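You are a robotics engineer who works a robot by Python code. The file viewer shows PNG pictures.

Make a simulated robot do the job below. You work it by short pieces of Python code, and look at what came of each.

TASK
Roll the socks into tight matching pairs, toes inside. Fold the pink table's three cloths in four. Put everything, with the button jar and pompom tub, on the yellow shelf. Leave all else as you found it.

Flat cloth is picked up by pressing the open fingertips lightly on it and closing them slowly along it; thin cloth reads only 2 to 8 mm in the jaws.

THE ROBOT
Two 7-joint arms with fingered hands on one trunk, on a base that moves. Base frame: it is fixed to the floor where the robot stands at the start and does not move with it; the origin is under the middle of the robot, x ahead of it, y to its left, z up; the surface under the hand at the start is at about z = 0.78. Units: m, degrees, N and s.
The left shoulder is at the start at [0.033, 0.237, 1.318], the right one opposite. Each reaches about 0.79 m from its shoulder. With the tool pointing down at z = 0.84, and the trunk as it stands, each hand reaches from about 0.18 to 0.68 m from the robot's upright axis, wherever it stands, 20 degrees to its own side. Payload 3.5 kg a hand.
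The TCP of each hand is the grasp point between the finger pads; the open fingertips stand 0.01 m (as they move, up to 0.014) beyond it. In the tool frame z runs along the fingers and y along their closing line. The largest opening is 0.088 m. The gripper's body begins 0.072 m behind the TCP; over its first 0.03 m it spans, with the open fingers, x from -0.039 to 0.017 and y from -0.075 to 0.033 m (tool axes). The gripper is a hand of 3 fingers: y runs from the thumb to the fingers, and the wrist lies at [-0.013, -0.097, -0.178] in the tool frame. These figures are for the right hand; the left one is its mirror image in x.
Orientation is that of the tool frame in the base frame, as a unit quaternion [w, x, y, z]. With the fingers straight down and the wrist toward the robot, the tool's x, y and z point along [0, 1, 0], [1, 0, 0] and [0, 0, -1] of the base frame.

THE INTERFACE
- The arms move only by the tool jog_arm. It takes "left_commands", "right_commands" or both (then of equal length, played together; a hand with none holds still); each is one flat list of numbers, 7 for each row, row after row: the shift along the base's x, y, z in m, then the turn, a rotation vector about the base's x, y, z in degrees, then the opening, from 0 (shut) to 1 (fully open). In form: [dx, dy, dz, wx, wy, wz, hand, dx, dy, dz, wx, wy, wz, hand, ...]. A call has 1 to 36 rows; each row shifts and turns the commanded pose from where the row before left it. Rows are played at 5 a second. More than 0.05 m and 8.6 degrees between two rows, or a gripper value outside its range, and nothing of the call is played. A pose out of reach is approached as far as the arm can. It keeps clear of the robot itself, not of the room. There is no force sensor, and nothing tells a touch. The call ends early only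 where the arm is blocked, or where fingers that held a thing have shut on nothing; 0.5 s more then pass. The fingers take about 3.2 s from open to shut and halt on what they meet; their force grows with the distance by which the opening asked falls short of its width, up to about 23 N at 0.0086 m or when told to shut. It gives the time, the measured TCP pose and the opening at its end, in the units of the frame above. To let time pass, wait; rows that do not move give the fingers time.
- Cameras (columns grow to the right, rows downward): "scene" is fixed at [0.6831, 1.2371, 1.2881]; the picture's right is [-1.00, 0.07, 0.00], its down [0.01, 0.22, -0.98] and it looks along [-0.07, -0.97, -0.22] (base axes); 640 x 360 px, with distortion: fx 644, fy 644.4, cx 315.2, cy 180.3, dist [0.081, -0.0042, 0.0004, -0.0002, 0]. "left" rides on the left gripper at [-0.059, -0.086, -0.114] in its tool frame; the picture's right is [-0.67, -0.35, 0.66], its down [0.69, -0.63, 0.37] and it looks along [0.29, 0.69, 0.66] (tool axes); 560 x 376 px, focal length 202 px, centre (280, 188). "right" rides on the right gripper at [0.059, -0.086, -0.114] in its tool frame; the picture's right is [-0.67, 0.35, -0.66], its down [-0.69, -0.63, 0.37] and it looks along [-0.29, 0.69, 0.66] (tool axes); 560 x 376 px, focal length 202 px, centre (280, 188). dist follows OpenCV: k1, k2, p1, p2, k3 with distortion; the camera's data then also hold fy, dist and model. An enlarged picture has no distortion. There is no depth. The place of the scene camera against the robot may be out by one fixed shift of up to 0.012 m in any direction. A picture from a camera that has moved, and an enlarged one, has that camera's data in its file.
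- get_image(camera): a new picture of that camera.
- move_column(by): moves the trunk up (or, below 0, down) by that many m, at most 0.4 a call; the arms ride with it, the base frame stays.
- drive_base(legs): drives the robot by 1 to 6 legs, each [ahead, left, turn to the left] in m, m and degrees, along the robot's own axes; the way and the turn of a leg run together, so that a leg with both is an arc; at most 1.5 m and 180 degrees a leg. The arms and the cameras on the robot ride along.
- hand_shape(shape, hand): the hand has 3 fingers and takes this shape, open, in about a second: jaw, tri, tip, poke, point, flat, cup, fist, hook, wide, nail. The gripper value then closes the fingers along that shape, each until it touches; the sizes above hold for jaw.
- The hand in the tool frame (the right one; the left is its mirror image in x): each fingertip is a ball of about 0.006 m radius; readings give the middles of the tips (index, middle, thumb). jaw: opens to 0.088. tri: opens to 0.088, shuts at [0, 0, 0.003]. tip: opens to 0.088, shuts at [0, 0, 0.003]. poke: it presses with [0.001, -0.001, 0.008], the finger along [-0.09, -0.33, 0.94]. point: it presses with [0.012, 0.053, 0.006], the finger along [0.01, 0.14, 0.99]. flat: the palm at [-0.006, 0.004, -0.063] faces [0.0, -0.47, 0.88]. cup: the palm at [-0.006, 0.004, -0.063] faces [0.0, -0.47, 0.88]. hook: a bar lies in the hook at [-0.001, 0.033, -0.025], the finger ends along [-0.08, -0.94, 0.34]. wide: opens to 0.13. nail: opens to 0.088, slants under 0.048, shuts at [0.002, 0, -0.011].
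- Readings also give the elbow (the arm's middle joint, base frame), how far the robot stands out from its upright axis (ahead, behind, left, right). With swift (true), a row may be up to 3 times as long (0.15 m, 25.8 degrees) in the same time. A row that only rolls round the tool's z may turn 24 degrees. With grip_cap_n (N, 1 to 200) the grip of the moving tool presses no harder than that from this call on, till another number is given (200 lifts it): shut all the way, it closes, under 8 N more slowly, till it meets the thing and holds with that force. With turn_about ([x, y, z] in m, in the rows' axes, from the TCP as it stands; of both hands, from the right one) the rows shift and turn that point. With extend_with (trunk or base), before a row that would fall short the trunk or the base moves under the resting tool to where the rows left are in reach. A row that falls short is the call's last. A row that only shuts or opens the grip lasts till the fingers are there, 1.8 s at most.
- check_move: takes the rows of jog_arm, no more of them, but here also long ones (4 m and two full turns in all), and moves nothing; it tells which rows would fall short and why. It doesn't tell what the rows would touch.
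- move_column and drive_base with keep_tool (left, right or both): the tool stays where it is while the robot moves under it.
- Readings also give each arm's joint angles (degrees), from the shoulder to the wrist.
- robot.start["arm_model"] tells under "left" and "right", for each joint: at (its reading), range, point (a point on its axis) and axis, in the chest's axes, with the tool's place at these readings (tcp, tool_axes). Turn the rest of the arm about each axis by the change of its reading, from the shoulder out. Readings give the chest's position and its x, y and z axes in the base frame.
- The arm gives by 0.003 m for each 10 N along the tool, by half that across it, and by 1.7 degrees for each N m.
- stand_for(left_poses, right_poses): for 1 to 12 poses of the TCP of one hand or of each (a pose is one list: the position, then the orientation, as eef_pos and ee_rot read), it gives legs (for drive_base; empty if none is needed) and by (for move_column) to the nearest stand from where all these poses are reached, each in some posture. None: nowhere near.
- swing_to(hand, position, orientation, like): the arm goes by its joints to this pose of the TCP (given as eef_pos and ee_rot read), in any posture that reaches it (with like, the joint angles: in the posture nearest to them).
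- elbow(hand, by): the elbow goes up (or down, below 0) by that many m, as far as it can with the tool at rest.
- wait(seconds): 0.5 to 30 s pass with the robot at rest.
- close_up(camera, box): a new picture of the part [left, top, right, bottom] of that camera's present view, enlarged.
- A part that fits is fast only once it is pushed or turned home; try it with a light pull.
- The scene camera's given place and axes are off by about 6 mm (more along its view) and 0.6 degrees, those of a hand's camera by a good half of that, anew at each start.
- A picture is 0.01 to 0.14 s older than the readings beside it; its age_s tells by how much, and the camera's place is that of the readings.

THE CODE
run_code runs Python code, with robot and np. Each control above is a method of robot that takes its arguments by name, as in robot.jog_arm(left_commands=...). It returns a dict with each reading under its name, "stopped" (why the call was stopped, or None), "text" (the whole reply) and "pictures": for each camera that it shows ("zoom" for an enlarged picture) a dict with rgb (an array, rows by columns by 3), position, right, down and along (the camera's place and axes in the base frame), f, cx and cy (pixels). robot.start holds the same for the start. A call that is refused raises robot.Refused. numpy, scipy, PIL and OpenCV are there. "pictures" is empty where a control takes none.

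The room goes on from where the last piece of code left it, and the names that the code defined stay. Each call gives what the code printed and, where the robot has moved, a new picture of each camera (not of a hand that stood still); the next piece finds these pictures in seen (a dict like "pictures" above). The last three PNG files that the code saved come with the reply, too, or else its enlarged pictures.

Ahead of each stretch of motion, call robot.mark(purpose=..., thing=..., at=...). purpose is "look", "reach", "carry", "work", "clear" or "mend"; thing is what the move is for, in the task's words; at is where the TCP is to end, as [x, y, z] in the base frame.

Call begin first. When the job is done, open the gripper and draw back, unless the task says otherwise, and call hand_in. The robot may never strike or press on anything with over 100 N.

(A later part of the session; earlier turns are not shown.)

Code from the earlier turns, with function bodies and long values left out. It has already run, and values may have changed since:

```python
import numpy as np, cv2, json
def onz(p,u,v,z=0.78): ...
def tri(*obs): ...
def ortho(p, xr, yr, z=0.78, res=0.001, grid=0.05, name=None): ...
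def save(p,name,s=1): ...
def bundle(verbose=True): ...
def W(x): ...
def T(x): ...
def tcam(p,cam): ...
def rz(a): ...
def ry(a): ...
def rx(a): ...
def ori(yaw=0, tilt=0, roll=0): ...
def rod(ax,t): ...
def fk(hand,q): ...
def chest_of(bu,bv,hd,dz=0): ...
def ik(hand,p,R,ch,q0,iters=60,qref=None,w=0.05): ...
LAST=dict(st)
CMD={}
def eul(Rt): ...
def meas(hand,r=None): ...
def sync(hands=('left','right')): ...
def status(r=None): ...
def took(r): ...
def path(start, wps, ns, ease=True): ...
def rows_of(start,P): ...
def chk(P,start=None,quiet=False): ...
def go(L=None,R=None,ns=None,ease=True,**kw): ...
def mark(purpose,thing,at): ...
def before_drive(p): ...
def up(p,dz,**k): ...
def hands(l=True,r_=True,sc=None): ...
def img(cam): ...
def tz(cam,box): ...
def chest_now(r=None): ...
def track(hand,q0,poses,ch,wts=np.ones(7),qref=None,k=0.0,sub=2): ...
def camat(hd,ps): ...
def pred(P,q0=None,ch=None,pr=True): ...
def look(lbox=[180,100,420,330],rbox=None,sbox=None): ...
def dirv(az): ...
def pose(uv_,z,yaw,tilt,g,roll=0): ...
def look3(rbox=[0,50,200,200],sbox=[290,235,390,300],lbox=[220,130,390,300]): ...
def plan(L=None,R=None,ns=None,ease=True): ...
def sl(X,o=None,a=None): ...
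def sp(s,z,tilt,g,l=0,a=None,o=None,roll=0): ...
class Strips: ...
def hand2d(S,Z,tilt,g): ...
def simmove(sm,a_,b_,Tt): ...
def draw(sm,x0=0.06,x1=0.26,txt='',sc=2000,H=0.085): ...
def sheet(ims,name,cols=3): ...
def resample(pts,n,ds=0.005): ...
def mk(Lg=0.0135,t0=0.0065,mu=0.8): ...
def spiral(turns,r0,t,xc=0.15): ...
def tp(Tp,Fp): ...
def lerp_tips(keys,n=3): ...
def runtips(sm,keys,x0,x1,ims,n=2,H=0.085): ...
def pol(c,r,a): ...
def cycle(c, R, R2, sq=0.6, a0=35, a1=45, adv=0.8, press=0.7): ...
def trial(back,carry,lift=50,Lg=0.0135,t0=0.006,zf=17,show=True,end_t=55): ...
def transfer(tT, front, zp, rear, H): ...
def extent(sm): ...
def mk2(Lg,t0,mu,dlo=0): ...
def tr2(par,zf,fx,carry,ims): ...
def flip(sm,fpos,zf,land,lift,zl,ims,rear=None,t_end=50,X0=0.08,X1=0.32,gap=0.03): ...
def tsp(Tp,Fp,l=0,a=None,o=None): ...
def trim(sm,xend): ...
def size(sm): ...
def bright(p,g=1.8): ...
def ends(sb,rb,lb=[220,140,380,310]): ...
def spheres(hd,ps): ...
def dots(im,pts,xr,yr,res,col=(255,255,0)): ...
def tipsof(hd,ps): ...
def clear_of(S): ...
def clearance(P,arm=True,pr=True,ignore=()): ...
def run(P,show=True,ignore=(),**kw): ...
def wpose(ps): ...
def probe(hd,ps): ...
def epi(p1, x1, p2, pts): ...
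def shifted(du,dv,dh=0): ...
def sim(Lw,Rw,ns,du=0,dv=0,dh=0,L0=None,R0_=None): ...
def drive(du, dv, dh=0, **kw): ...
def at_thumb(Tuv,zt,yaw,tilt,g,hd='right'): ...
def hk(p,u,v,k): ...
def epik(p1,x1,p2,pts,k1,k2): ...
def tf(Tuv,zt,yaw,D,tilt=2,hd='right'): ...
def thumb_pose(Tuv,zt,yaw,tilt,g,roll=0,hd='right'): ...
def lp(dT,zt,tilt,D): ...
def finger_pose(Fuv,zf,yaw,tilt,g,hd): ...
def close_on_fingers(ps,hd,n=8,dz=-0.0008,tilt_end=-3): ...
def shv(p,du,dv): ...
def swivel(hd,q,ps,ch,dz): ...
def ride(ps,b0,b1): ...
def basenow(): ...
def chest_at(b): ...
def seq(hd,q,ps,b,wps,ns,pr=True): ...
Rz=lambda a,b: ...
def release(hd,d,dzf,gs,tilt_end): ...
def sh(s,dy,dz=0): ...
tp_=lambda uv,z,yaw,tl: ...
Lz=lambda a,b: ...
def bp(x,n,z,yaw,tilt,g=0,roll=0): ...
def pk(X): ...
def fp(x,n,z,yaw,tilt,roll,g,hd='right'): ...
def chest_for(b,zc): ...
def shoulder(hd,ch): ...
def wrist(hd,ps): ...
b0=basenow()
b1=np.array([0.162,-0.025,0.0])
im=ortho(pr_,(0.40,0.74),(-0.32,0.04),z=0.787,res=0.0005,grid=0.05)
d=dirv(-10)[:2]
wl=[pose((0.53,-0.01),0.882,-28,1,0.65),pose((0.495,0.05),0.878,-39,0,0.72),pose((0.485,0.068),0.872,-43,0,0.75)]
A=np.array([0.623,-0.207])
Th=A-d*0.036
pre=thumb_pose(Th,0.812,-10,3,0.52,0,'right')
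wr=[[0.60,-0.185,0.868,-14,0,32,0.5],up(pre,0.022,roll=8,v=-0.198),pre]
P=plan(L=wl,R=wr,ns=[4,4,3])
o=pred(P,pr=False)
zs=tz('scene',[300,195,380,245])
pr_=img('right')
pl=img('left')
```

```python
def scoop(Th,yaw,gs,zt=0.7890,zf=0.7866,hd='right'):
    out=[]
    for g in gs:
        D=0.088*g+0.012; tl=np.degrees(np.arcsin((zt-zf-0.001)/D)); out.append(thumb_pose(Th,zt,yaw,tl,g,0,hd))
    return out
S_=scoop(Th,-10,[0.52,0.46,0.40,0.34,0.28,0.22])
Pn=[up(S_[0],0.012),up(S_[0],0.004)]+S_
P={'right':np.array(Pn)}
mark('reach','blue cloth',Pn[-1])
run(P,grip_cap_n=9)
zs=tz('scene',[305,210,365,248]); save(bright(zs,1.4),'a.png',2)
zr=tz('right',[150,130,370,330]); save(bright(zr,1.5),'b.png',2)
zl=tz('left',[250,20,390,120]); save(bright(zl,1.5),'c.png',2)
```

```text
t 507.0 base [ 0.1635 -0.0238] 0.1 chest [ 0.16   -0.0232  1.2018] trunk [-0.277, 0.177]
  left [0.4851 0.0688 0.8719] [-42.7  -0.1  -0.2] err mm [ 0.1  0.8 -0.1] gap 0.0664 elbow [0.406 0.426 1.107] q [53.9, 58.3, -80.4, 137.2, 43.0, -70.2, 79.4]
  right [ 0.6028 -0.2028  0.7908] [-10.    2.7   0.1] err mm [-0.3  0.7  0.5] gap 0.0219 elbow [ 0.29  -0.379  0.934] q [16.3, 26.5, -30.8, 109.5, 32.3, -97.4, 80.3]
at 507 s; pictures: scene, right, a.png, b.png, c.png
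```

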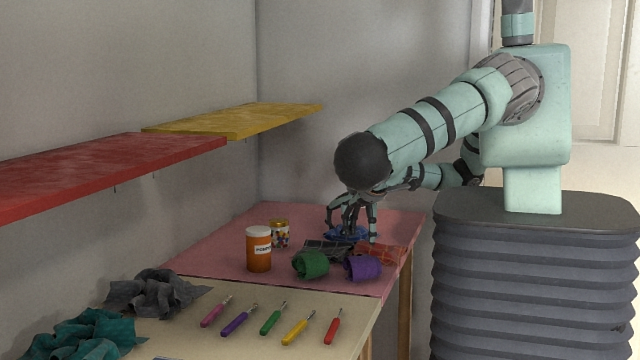

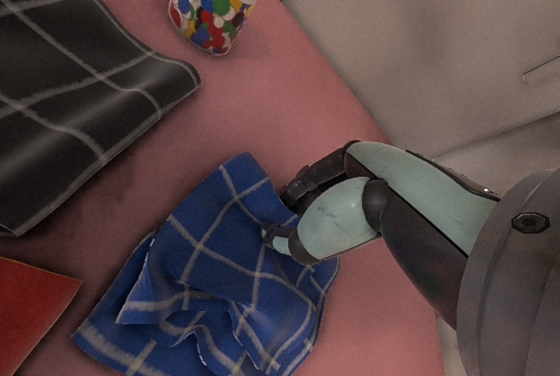

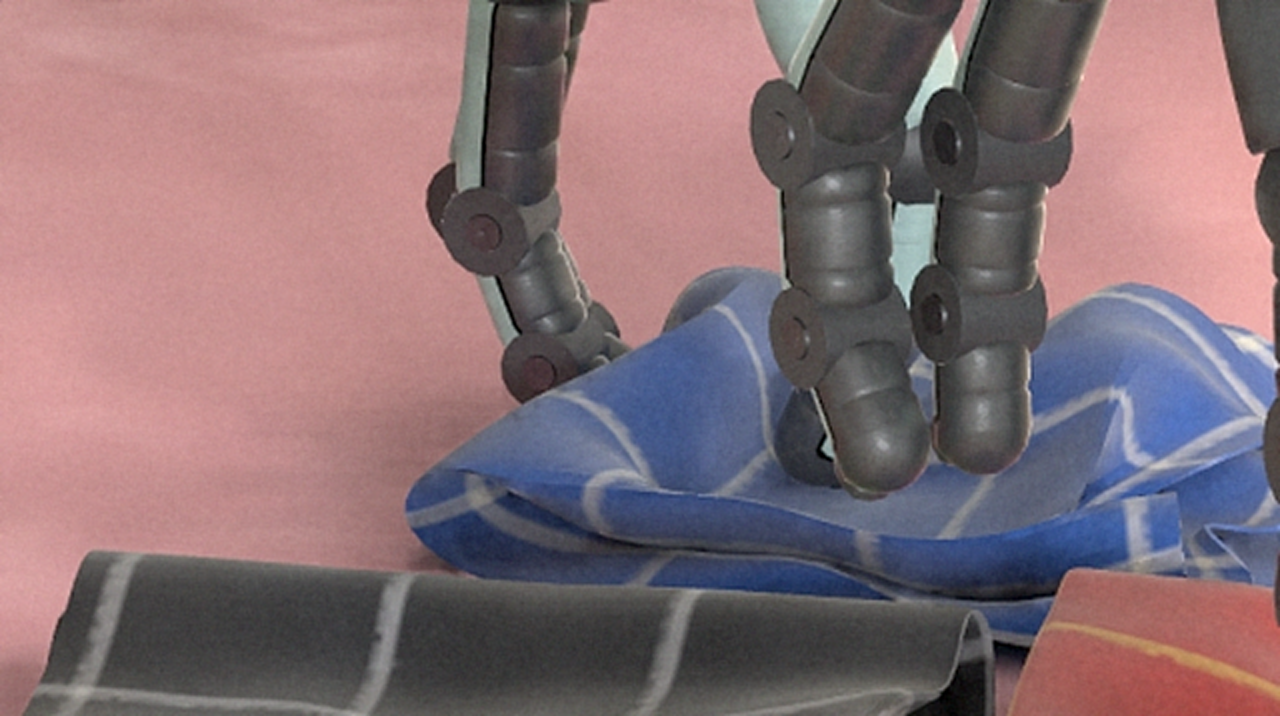

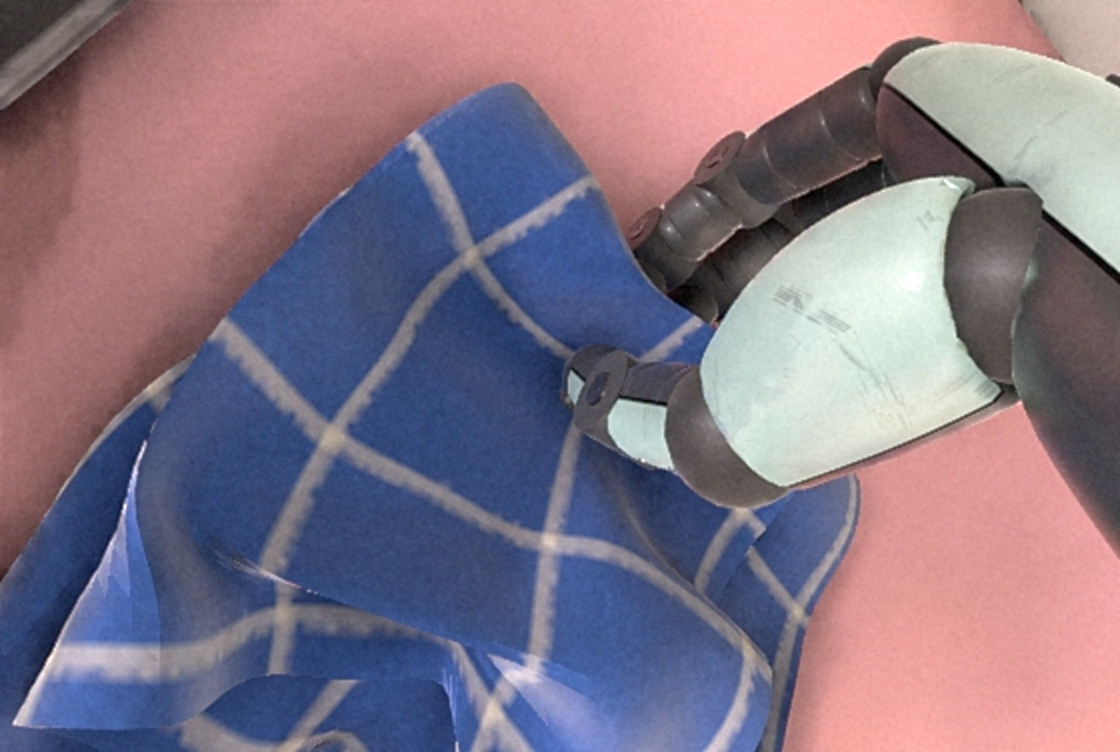

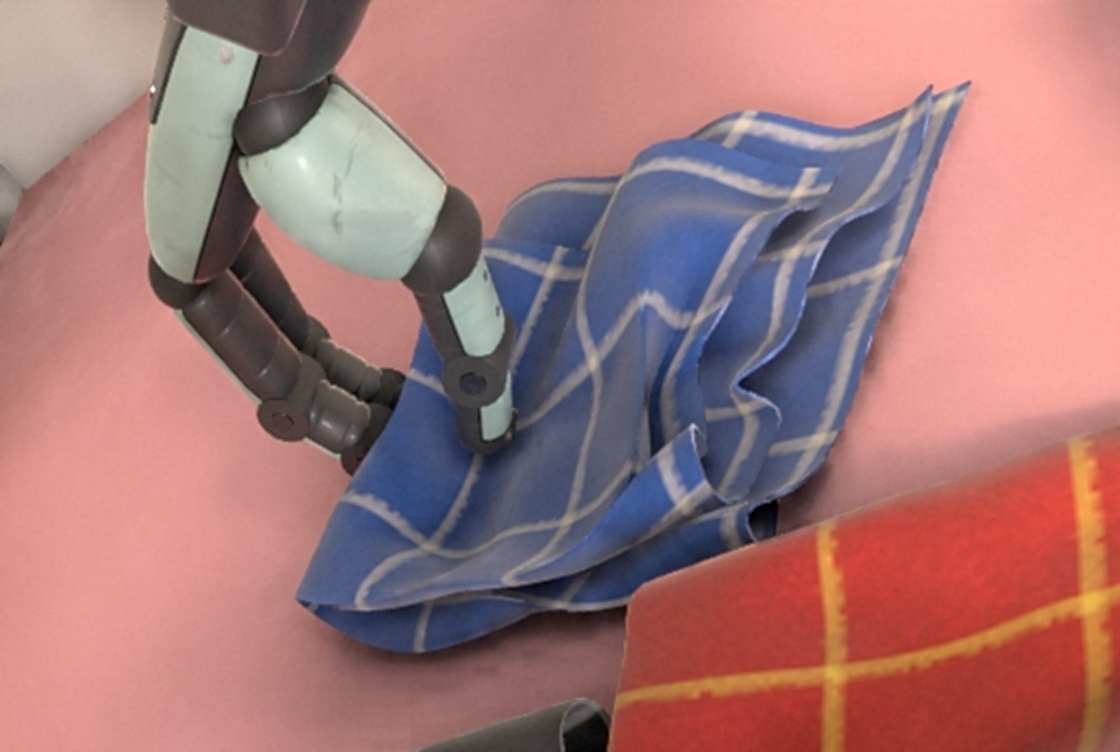

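```python
Pn=[thumb_pose(Th,0.7894,-10,4.5,0.16,0,'right'),thumb_pose(Th,0.7899,-10,7,0.10,0,'right'),thumb_pose(Th,0.7903,-10,9,0.04,0,'right'),thumb_pose(Th,0.7905,-10,10,0.0,0,'right')]
Pn.append(Pn[-1].copy()); last=Pn[-1]
rest=path(last,[up(last,0.03,u=0.595,v=-0.212,tilt=8),pose((0.585,-0.222),0.925,-5,-5,0)],[3,5])
P={'right':np.vstack([Pn,rest])}; clearance(P)
mark('carry','blue cloth',rest[-1])
run(P,grip_cap_n=9)
print(LAST['right_fingertips'])
zs=tz('scene',[305,170,385,235]); save(bright(zs,1.4),'a.png',2)
zr=tz('right',[130,110,390,376]); save(bright(zr,1.5),'b.png',2)
pl=img('left'); save(bright(pl,1.4),'c.png',2)
```

```text
right clear {'table(body)': (0.041, 0)} elbow end [ 0.3  -0.4   0.95] q [  17.   30.  -20.  132.   48. -119.   81.] ikerr 0.0
t 510.4 base [ 0.1635 -0.0238] 0.1 chest [ 0.1599 -0.0235  1.2018] trunk [-0.277, 0.177]
  left [0.485  0.0685 0.872 ] [-42.7  -0.1  -0.2] err mm [0.  0.5 0. ] gap 0.0664 elbow [0.406 0.426 1.107] q [53.9, 58.3, -80.4, 137.2, 43.0, -70.2, 79.4]
  right [ 0.5844 -0.2215  0.9255] [-4.8 -5.2  0.1] err mm [-0.6  0.5  0.5] gap 0.007 elbow [ 0.296 -0.398  0.945] q [17.0, 29.8, -20.4, 133.1, 48.2, -119.3, 81.8]
[[0.005, 0.0068, 0.0026], [-0.0083, 0.008, 0.0022], [0.0001, -0.0065, 0.001]]
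at 511 s; pictures: scene, right, a.png, b.png, c.png
```

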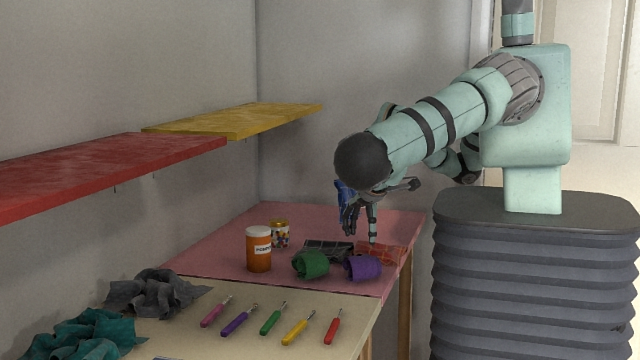

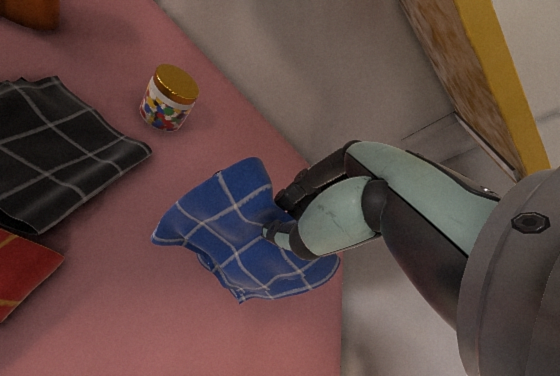

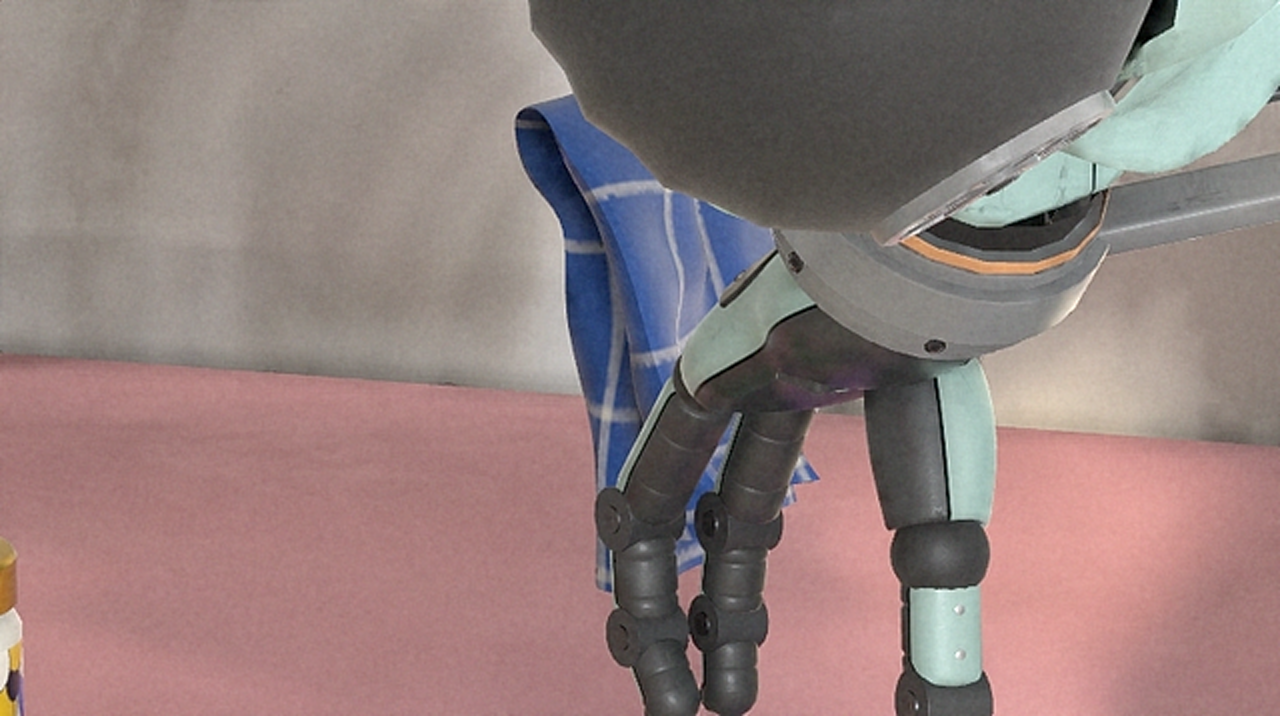

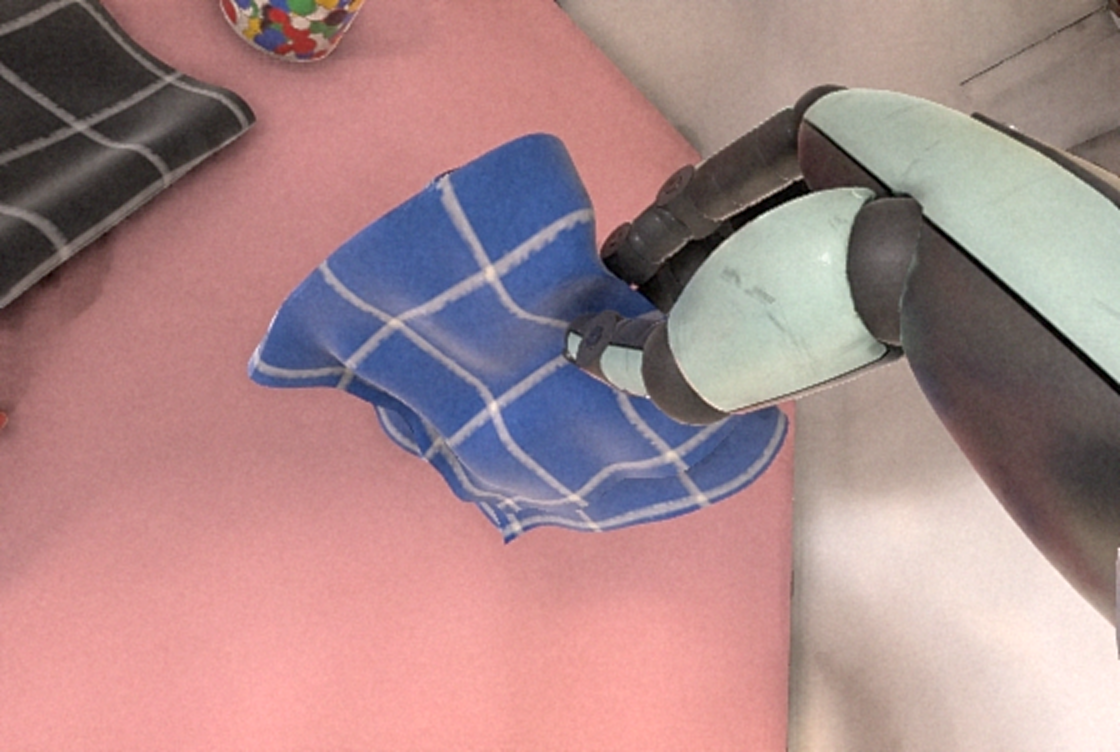

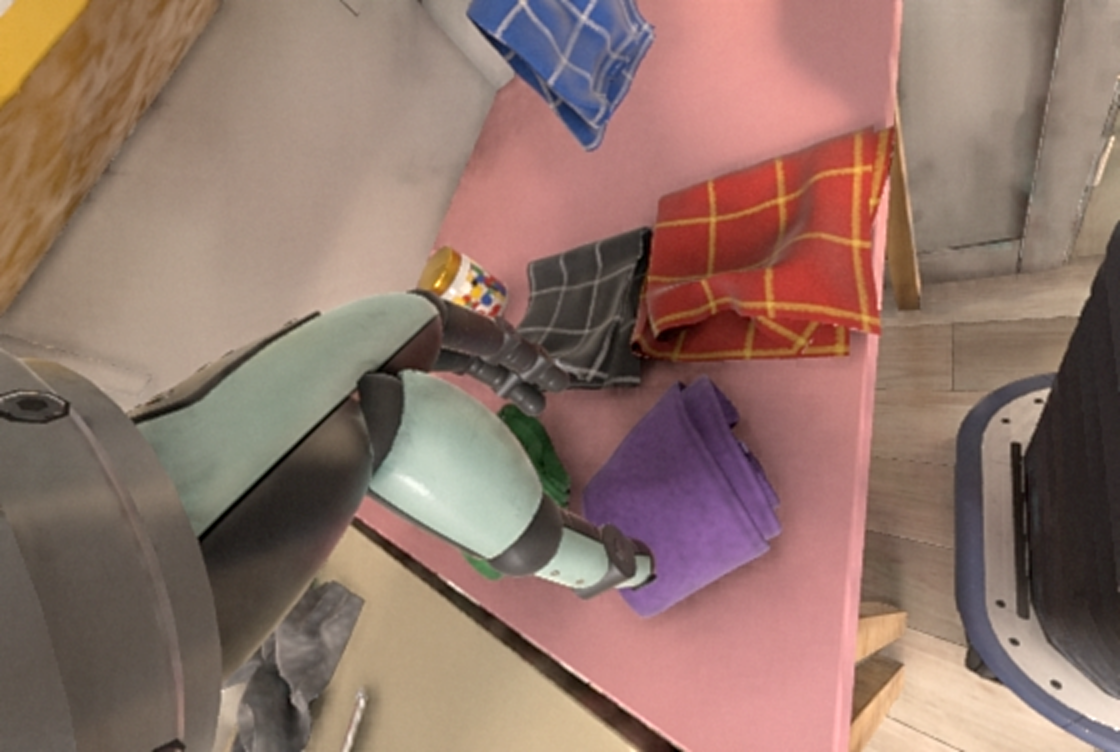

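```python
zl=tz('left',[305,110,455,195]); save(bright(zl,1.4),'a.png',2)
zl2=tz('left',[270,170,410,320]); save(bright(zl2,1.4),'b.png',2)
zl3=tz('left',[225,0,345,85]); save(bright(zl3,1.4),'c.png',2)
wr=[pose((0.645,-0.228),1.03,-3,-18,0),pose((0.68,-0.232),1.19,0,-34,0),pose((0.76,-0.235),1.238,0,-42,0),pose((0.86,-0.235),1.228,0,-45,0)]
P=plan(R=wr,ns=[4,5,3,4]); clearance(P); chk(P)
o=pred(P,pr=False); print([x[2][3].round(3) for x in o['right'][::2]]); print([x[0].round() for x in o['right'][::3]])
print(P['right'][:,[0,2]].round(3).tolist())
```

```text
right clear {} elbow end [ 0.48 -0.37  1.11] q [ 62.  35. -15.  90.  32. -73.  53.] ikerr 0.0
right 16 rows, max step 0.0365 4.0
every row is in reach
[array([ 0.307, -0.397,  0.95 ]), array([ 0.343, -0.398,  0.968]), array([ 0.375, -0.398,  0.989]), array([ 0.409, -0.394,  1.017]), array([ 0.434, -0.393,  1.046]), array([ 0.452, -0.392,  1.073]), array([ 0.463, -0.387,  1.088]), array([ 0.474, -0.376,  1.102])]
[array([  19.,   30.,  -19.,  132.,   49., -119.,   81.]), array([  30.,   32.,  -14.,  132.,   51., -119.,   78.]), array([  41.,   33.,   -8.,  133.,   58., -124.,   77.]), array([  50.,   35.,   -6.,  127.,   55., -116.,   71.]), array([ 57.,  36., -10., 108.,  40., -91.,  59.]), array([ 62.,  35., -15.,  90.,  32., -73.,  53.])]
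[[0.596, 0.941], [0.613, 0.968], [0.631, 0.999], [0.645, 1.03], [0.653, 1.062], [0.659, 1.097], [0.664, 1.133], [0.67, 1.165], [0.68, 1.19], [0.7, 1.212], [0.73, 1.23], [0.76, 1.238], [0.789, 1.237], [0.819, 1.233], [0.844, 1.23], [0.86, 1.228]]
at 511 s; pictures: scene, a.png, b.png, c.png
```

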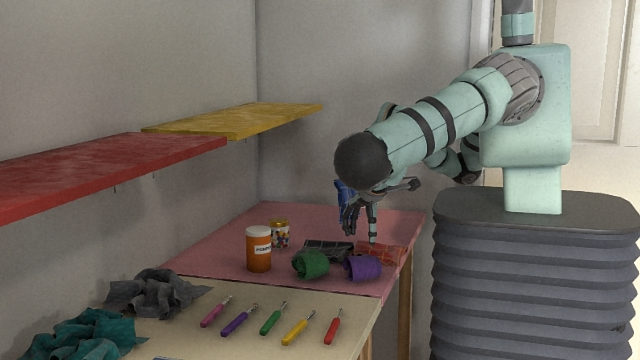

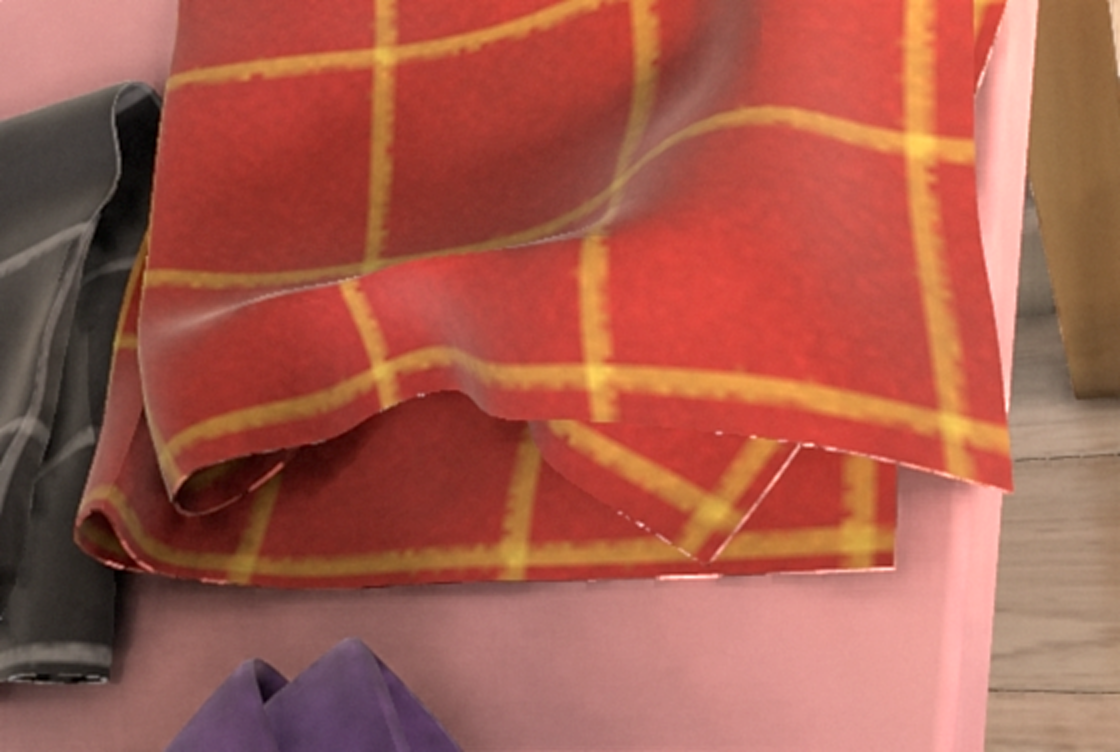

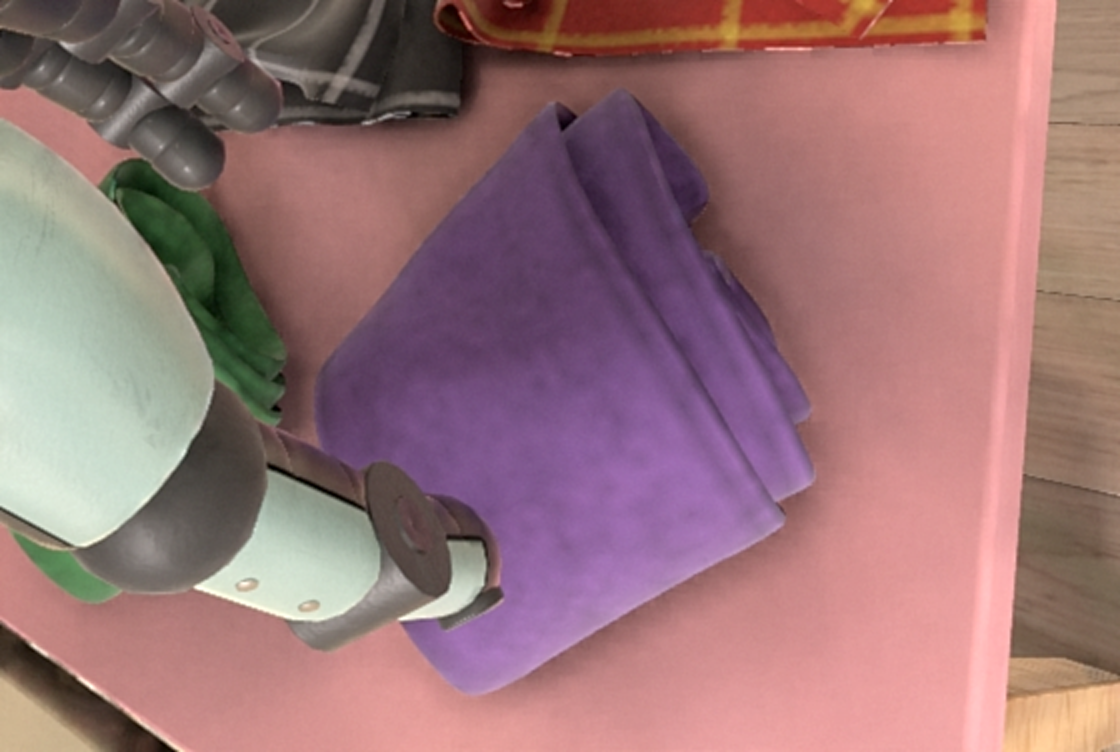

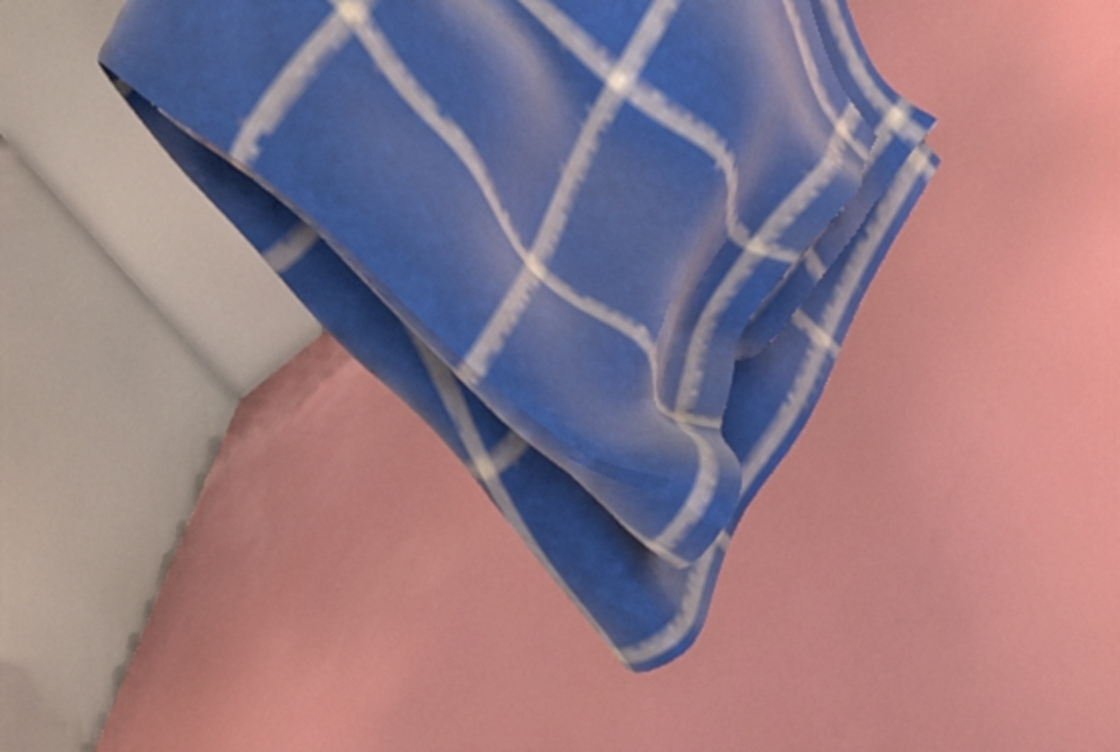

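```python
wr=[pose((0.645,-0.228),1.03,-3,-18,0),pose((0.675,-0.232),1.20,0,-34,0),pose((0.76,-0.235),1.245,0,-42,0),pose((0.86,-0.235),1.228,0,-45,0)]
P=plan(R=wr,ns=[4,5,3,4]); clearance(P)
mark('carry','blue cloth',[0.79,-0.235,1.115])
run(P)
zs=tz('scene',[215,40,345,135]); save(bright(zs,1.2),'a.png',2)
pr_=img('right'); save(bright(pr_,1.3),'b.png',2)
im=ortho(pr_,(0.70,1.0),(-0.55,0.05),z=1.10,res=0.0007,grid=0.05); save(im,'c.png')
```

```text
right clear {} elbow end [ 0.48 -0.37  1.11] q [ 62.  35. -14.  90.  31. -73.  53.] ikerr 0.0
t 515.1 base [ 0.1635 -0.0238] 0.1 chest [ 0.1612 -0.0233  1.2023] trunk [-0.277, 0.177]
  left [0.4851 0.0687 0.872 ] [-42.7  -0.1  -0.2] err mm [0.1 0.7 0. ] gap 0.0664 elbow [0.405 0.426 1.107] q [53.8, 58.3, -80.5, 137.3, 42.8, -70.3, 79.5]
  right [ 0.8603 -0.2346  1.2277] [  0.1 -45.1  -0.3] err mm [ 0.3  0.4 -0.3] gap 0.007 elbow [ 0.478 -0.371  1.105] q [62.1, 34.4, -14.1, 91.1, 31.2, -73.7, 52.8]
at 516 s; pictures: scene, right, a.png, b.png, c.png
```

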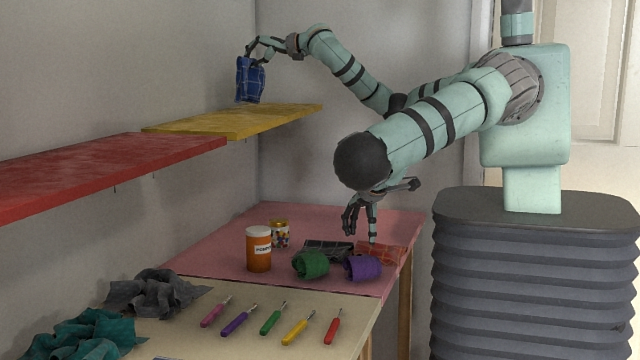

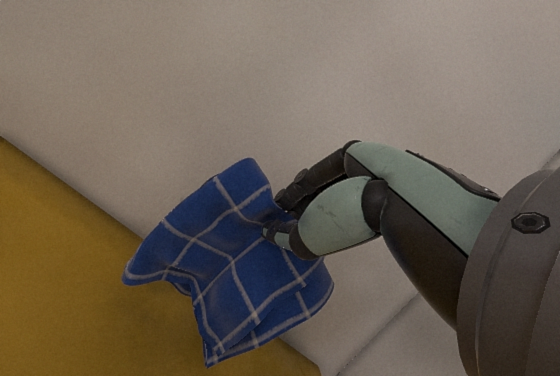

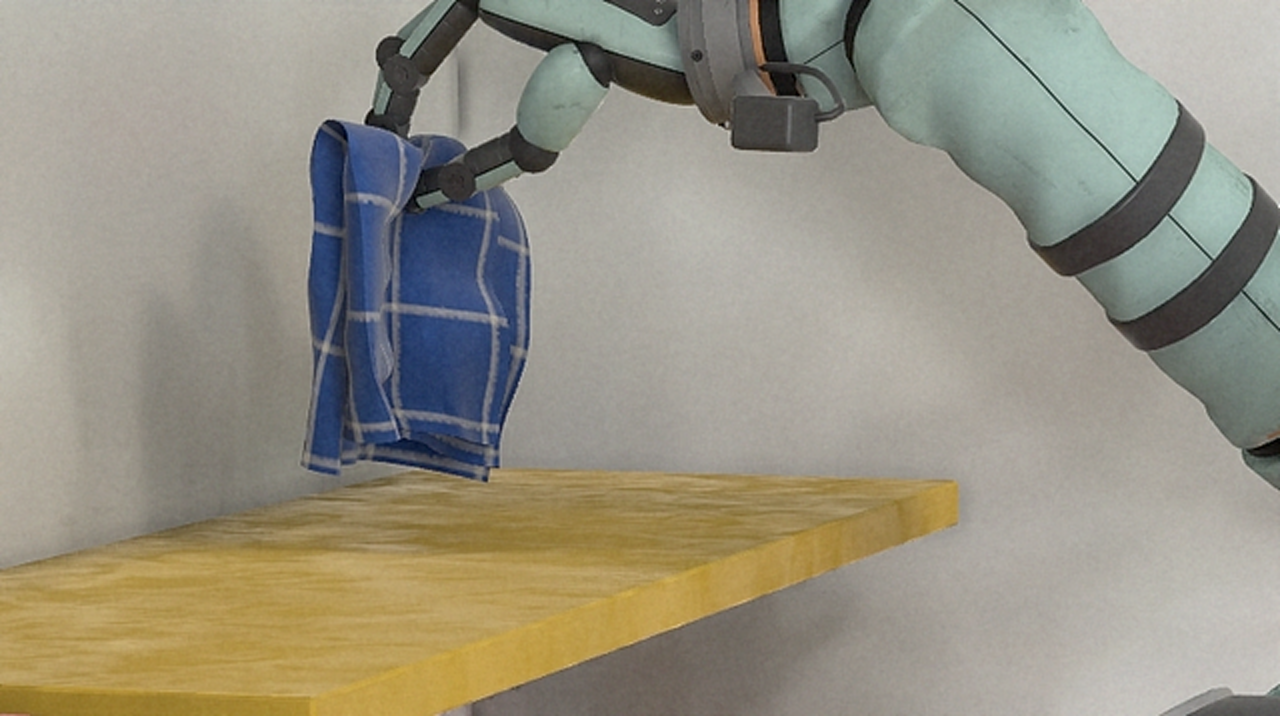

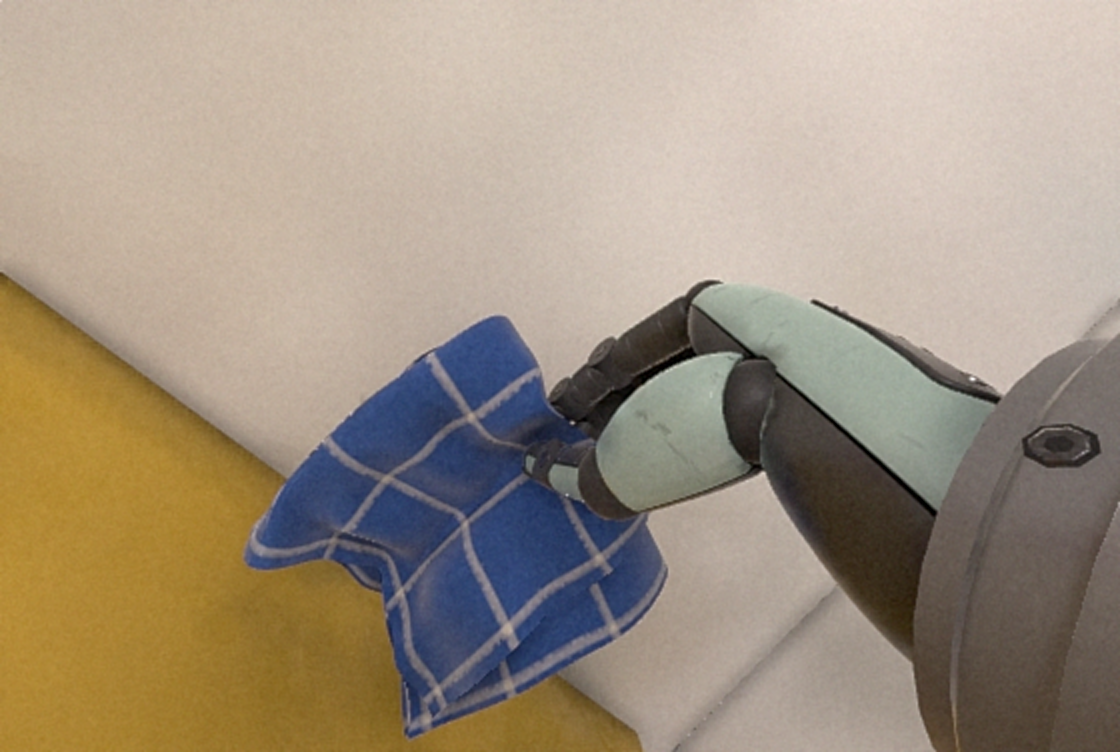

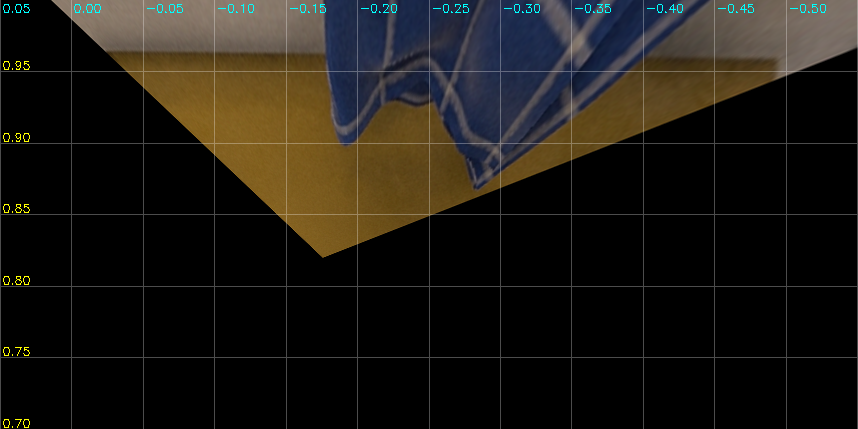

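```python
for a,b,n in [((408,738),(487,480),'open corner'),((248,562),(362,440),'fold corner4'),((668,572),(520,200),'open top'),((500,316),(330,122),'fold top'),((432,700),(488,432),'c4')]:
    X,e=tri(hk(pr_,*a,2),hk(zs,*b,2)); print(n,X.round(3),e)
for q in [(958,482),(315,697)]: print(onz(zs,q[0]/2,q[1]/2,1.10).round(3))
print(onz(pr_,2,137,1.10).round(3),onz(pr_,318,365,1.10).round(3))
def lay(v,u0,h0,zs_=1.10,yaw=0,tl=(-45,-35)):
    pts=[(0,h0+0.008),(0.012,h0-0.002),(0.036,h0-0.010),(0.062,h0-0.026),(0.084,h0-0.052),(0.098,0.017)]
    return [pose((u0-x,v),zs_+h,yaw,tl[0]+(tl[1]-tl[0])*(i/5)**2,0) for i,(x,h) in enumerate(pts)]
wr=lay(-0.235,0.897,0.102)
P=plan(R=wr,ns=[3,1,2,2,2,3]); clearance(P); chk(P)
```

```text
open corner [ 0.846 -0.269  1.12 ] [0.001, 0.001]
fold corner4 [ 0.857 -0.186  1.139] [0.0028, 0.0028]
open top [ 0.841 -0.293  1.223] [0.0042, 0.0042]
fold top [ 0.869 -0.188  1.248] [0.0001, 0.0001]
c4 [ 0.844 -0.263  1.138] [0.0013, 0.0013]
[ 0.733 -0.501  1.1  ]
[0.74 0.14 1.1 ]
[ 0.964 -0.026  1.1  ] [ 0.96  -0.495  1.1  ]
right clear {'shelf': (0.026, 12), 'shelf(f)': (0.005, 12)} elbow end [ 0.43 -0.39  1.04] q [ 47.  34. -14. 105.  34. -83.  58.] ikerr 0.0
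right 13 rows, max step 0.0181 1.4
every row is in reach
at 517 s; pictures: scene
```

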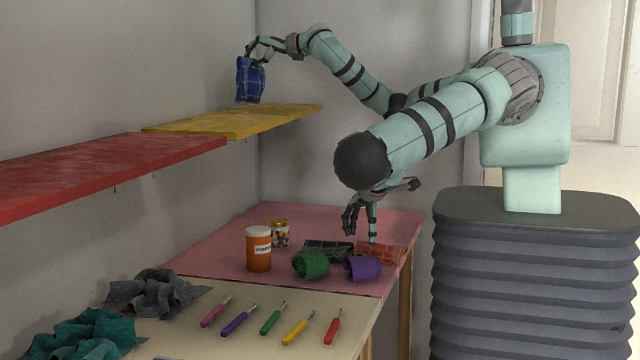

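```python
wr=lay(-0.235,0.905,0.106)
P=plan(R=wr[:4],ns=[3,1,2,2]); clearance(P)
run(P)
zs=tz('scene',[215,55,315,125]); save(bright(zs,1.2),'a.png',2)
pr_=img('right'); save(bright(pr_,1.3),'b.png',2)
```

```text
right clear {'wallB': (0.038, 2)} elbow end [ 0.46 -0.38  1.08] q [ 56.  34. -14.  95.  32. -75.  54.] ikerr 0.0
t 518.8 base [ 0.1635 -0.0238] 0.1 chest [ 0.1608 -0.0235  1.2022] trunk [-0.277, 0.177]
  left [0.4851 0.0686 0.872 ] [-42.7  -0.1  -0.1] err mm [0.1 0.6 0. ] gap 0.0664 elbow [0.405 0.426 1.107] q [53.8, 58.3, -80.5, 137.3, 42.8, -70.3, 79.5]
  right [ 0.8424 -0.2346  1.1801] [  0.2 -41.6  -0.2] err mm [-0.6  0.4  0.1] gap 0.007 elbow [ 0.462 -0.379  1.077] q [56.0, 34.3, -14.6, 96.1, 31.7, -76.0, 55.0]
at 519 s; pictures: scene, right, a.png, b.png
```

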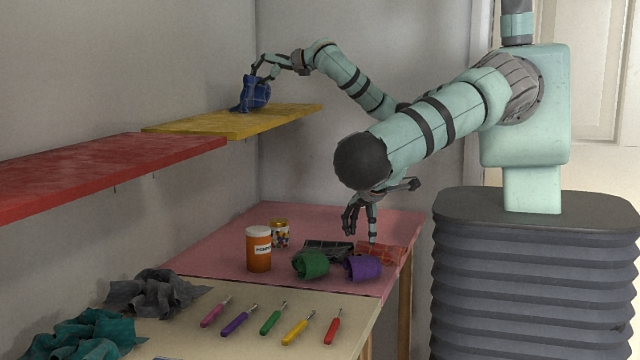

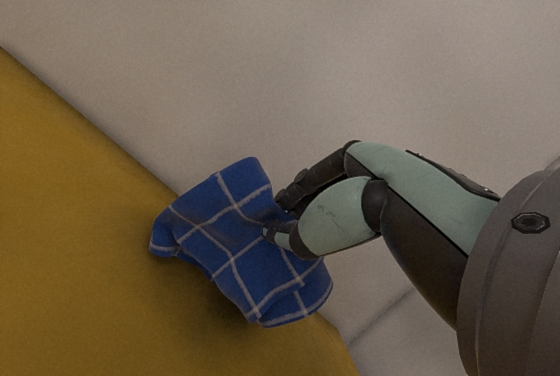

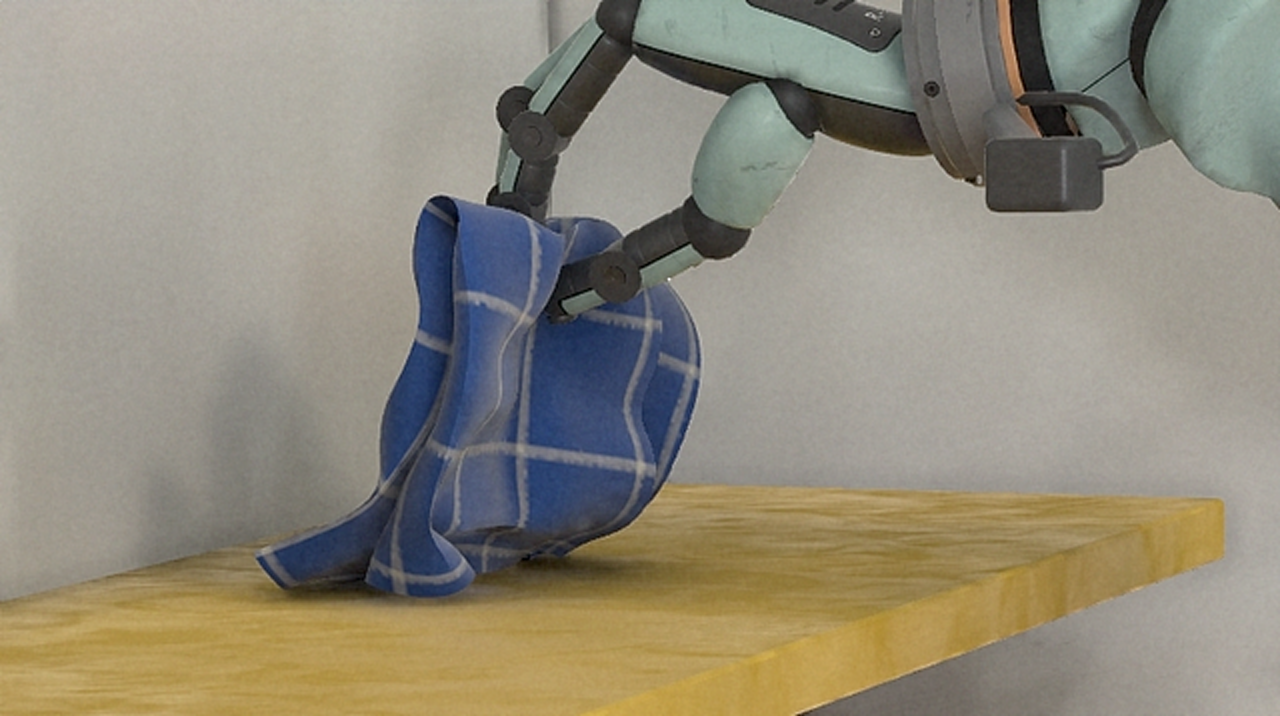

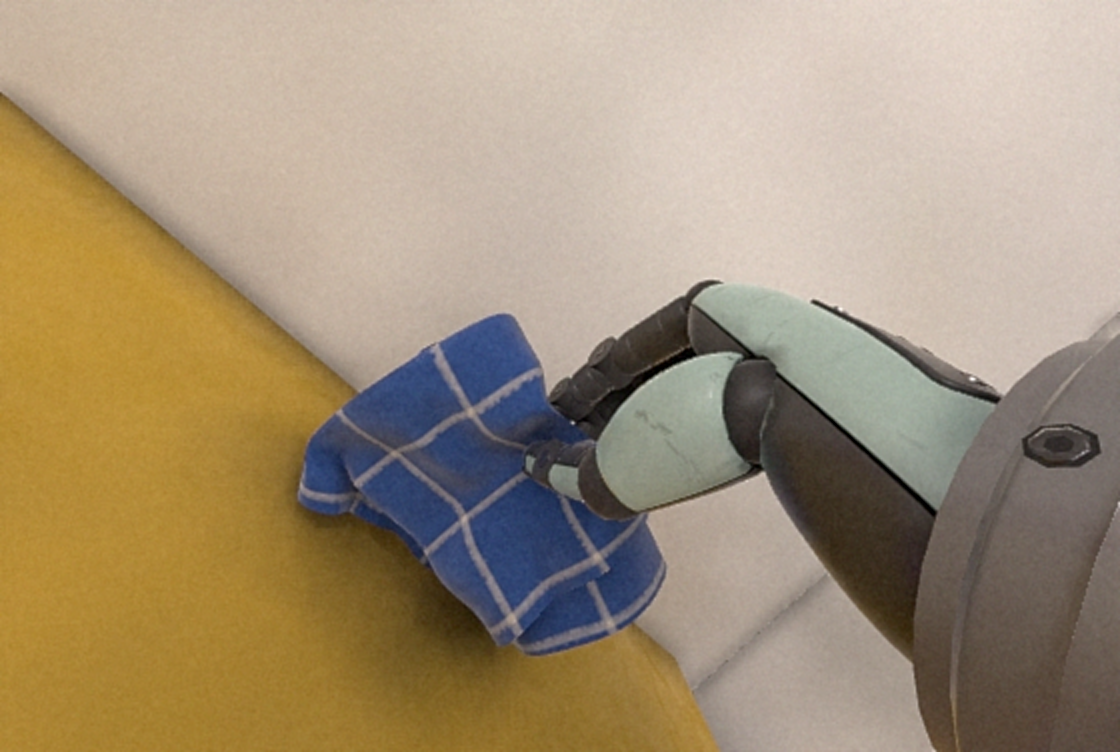

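```python
wr=[pose((0.815,-0.235),1.170,0,-42,0),pose((0.799,-0.235),1.148,0,-42,0),pose((0.794,-0.235),1.118,0,-42,0)]
P=plan(R=wr,ns=[3,2,3]); clearance(P)
run(P)
zs=tz('scene',[215,70,315,130]); save(bright(zs,1.2),'a.png',2)
pr_=img('right'); save(bright(pr_,1.3),'b.png',2)
```

```text
right clear {'shelf': (0.022, 7), 'shelf(f)': (0.006, 7)} elbow end [ 0.42 -0.4   1.02] q [ 43.  34. -15. 108.  25. -75.  59.] ikerr 0.0
t 521.0 base [ 0.1635 -0.0238] 0.1 chest [ 0.1607 -0.0235  1.2019] trunk [-0.277, 0.177]
  left [0.4852 0.0686 0.872 ] [-42.7  -0.1  -0.1] err mm [0.2 0.6 0. ] gap 0.0664 elbow [0.405 0.426 1.107] q [53.9, 58.3, -80.4, 137.3, 42.9, -70.3, 79.5]
  right [ 0.7939 -0.2347  1.1181] [  0.  -41.9   0.1] err mm [-0.1  0.3  0.1] gap 0.007 elbow [ 0.416 -0.398  1.026] q [42.9, 34.7, -15.4, 109.0, 25.7, -75.8, 59.6]
at 521 s; pictures: scene, right, a.png, b.png
```

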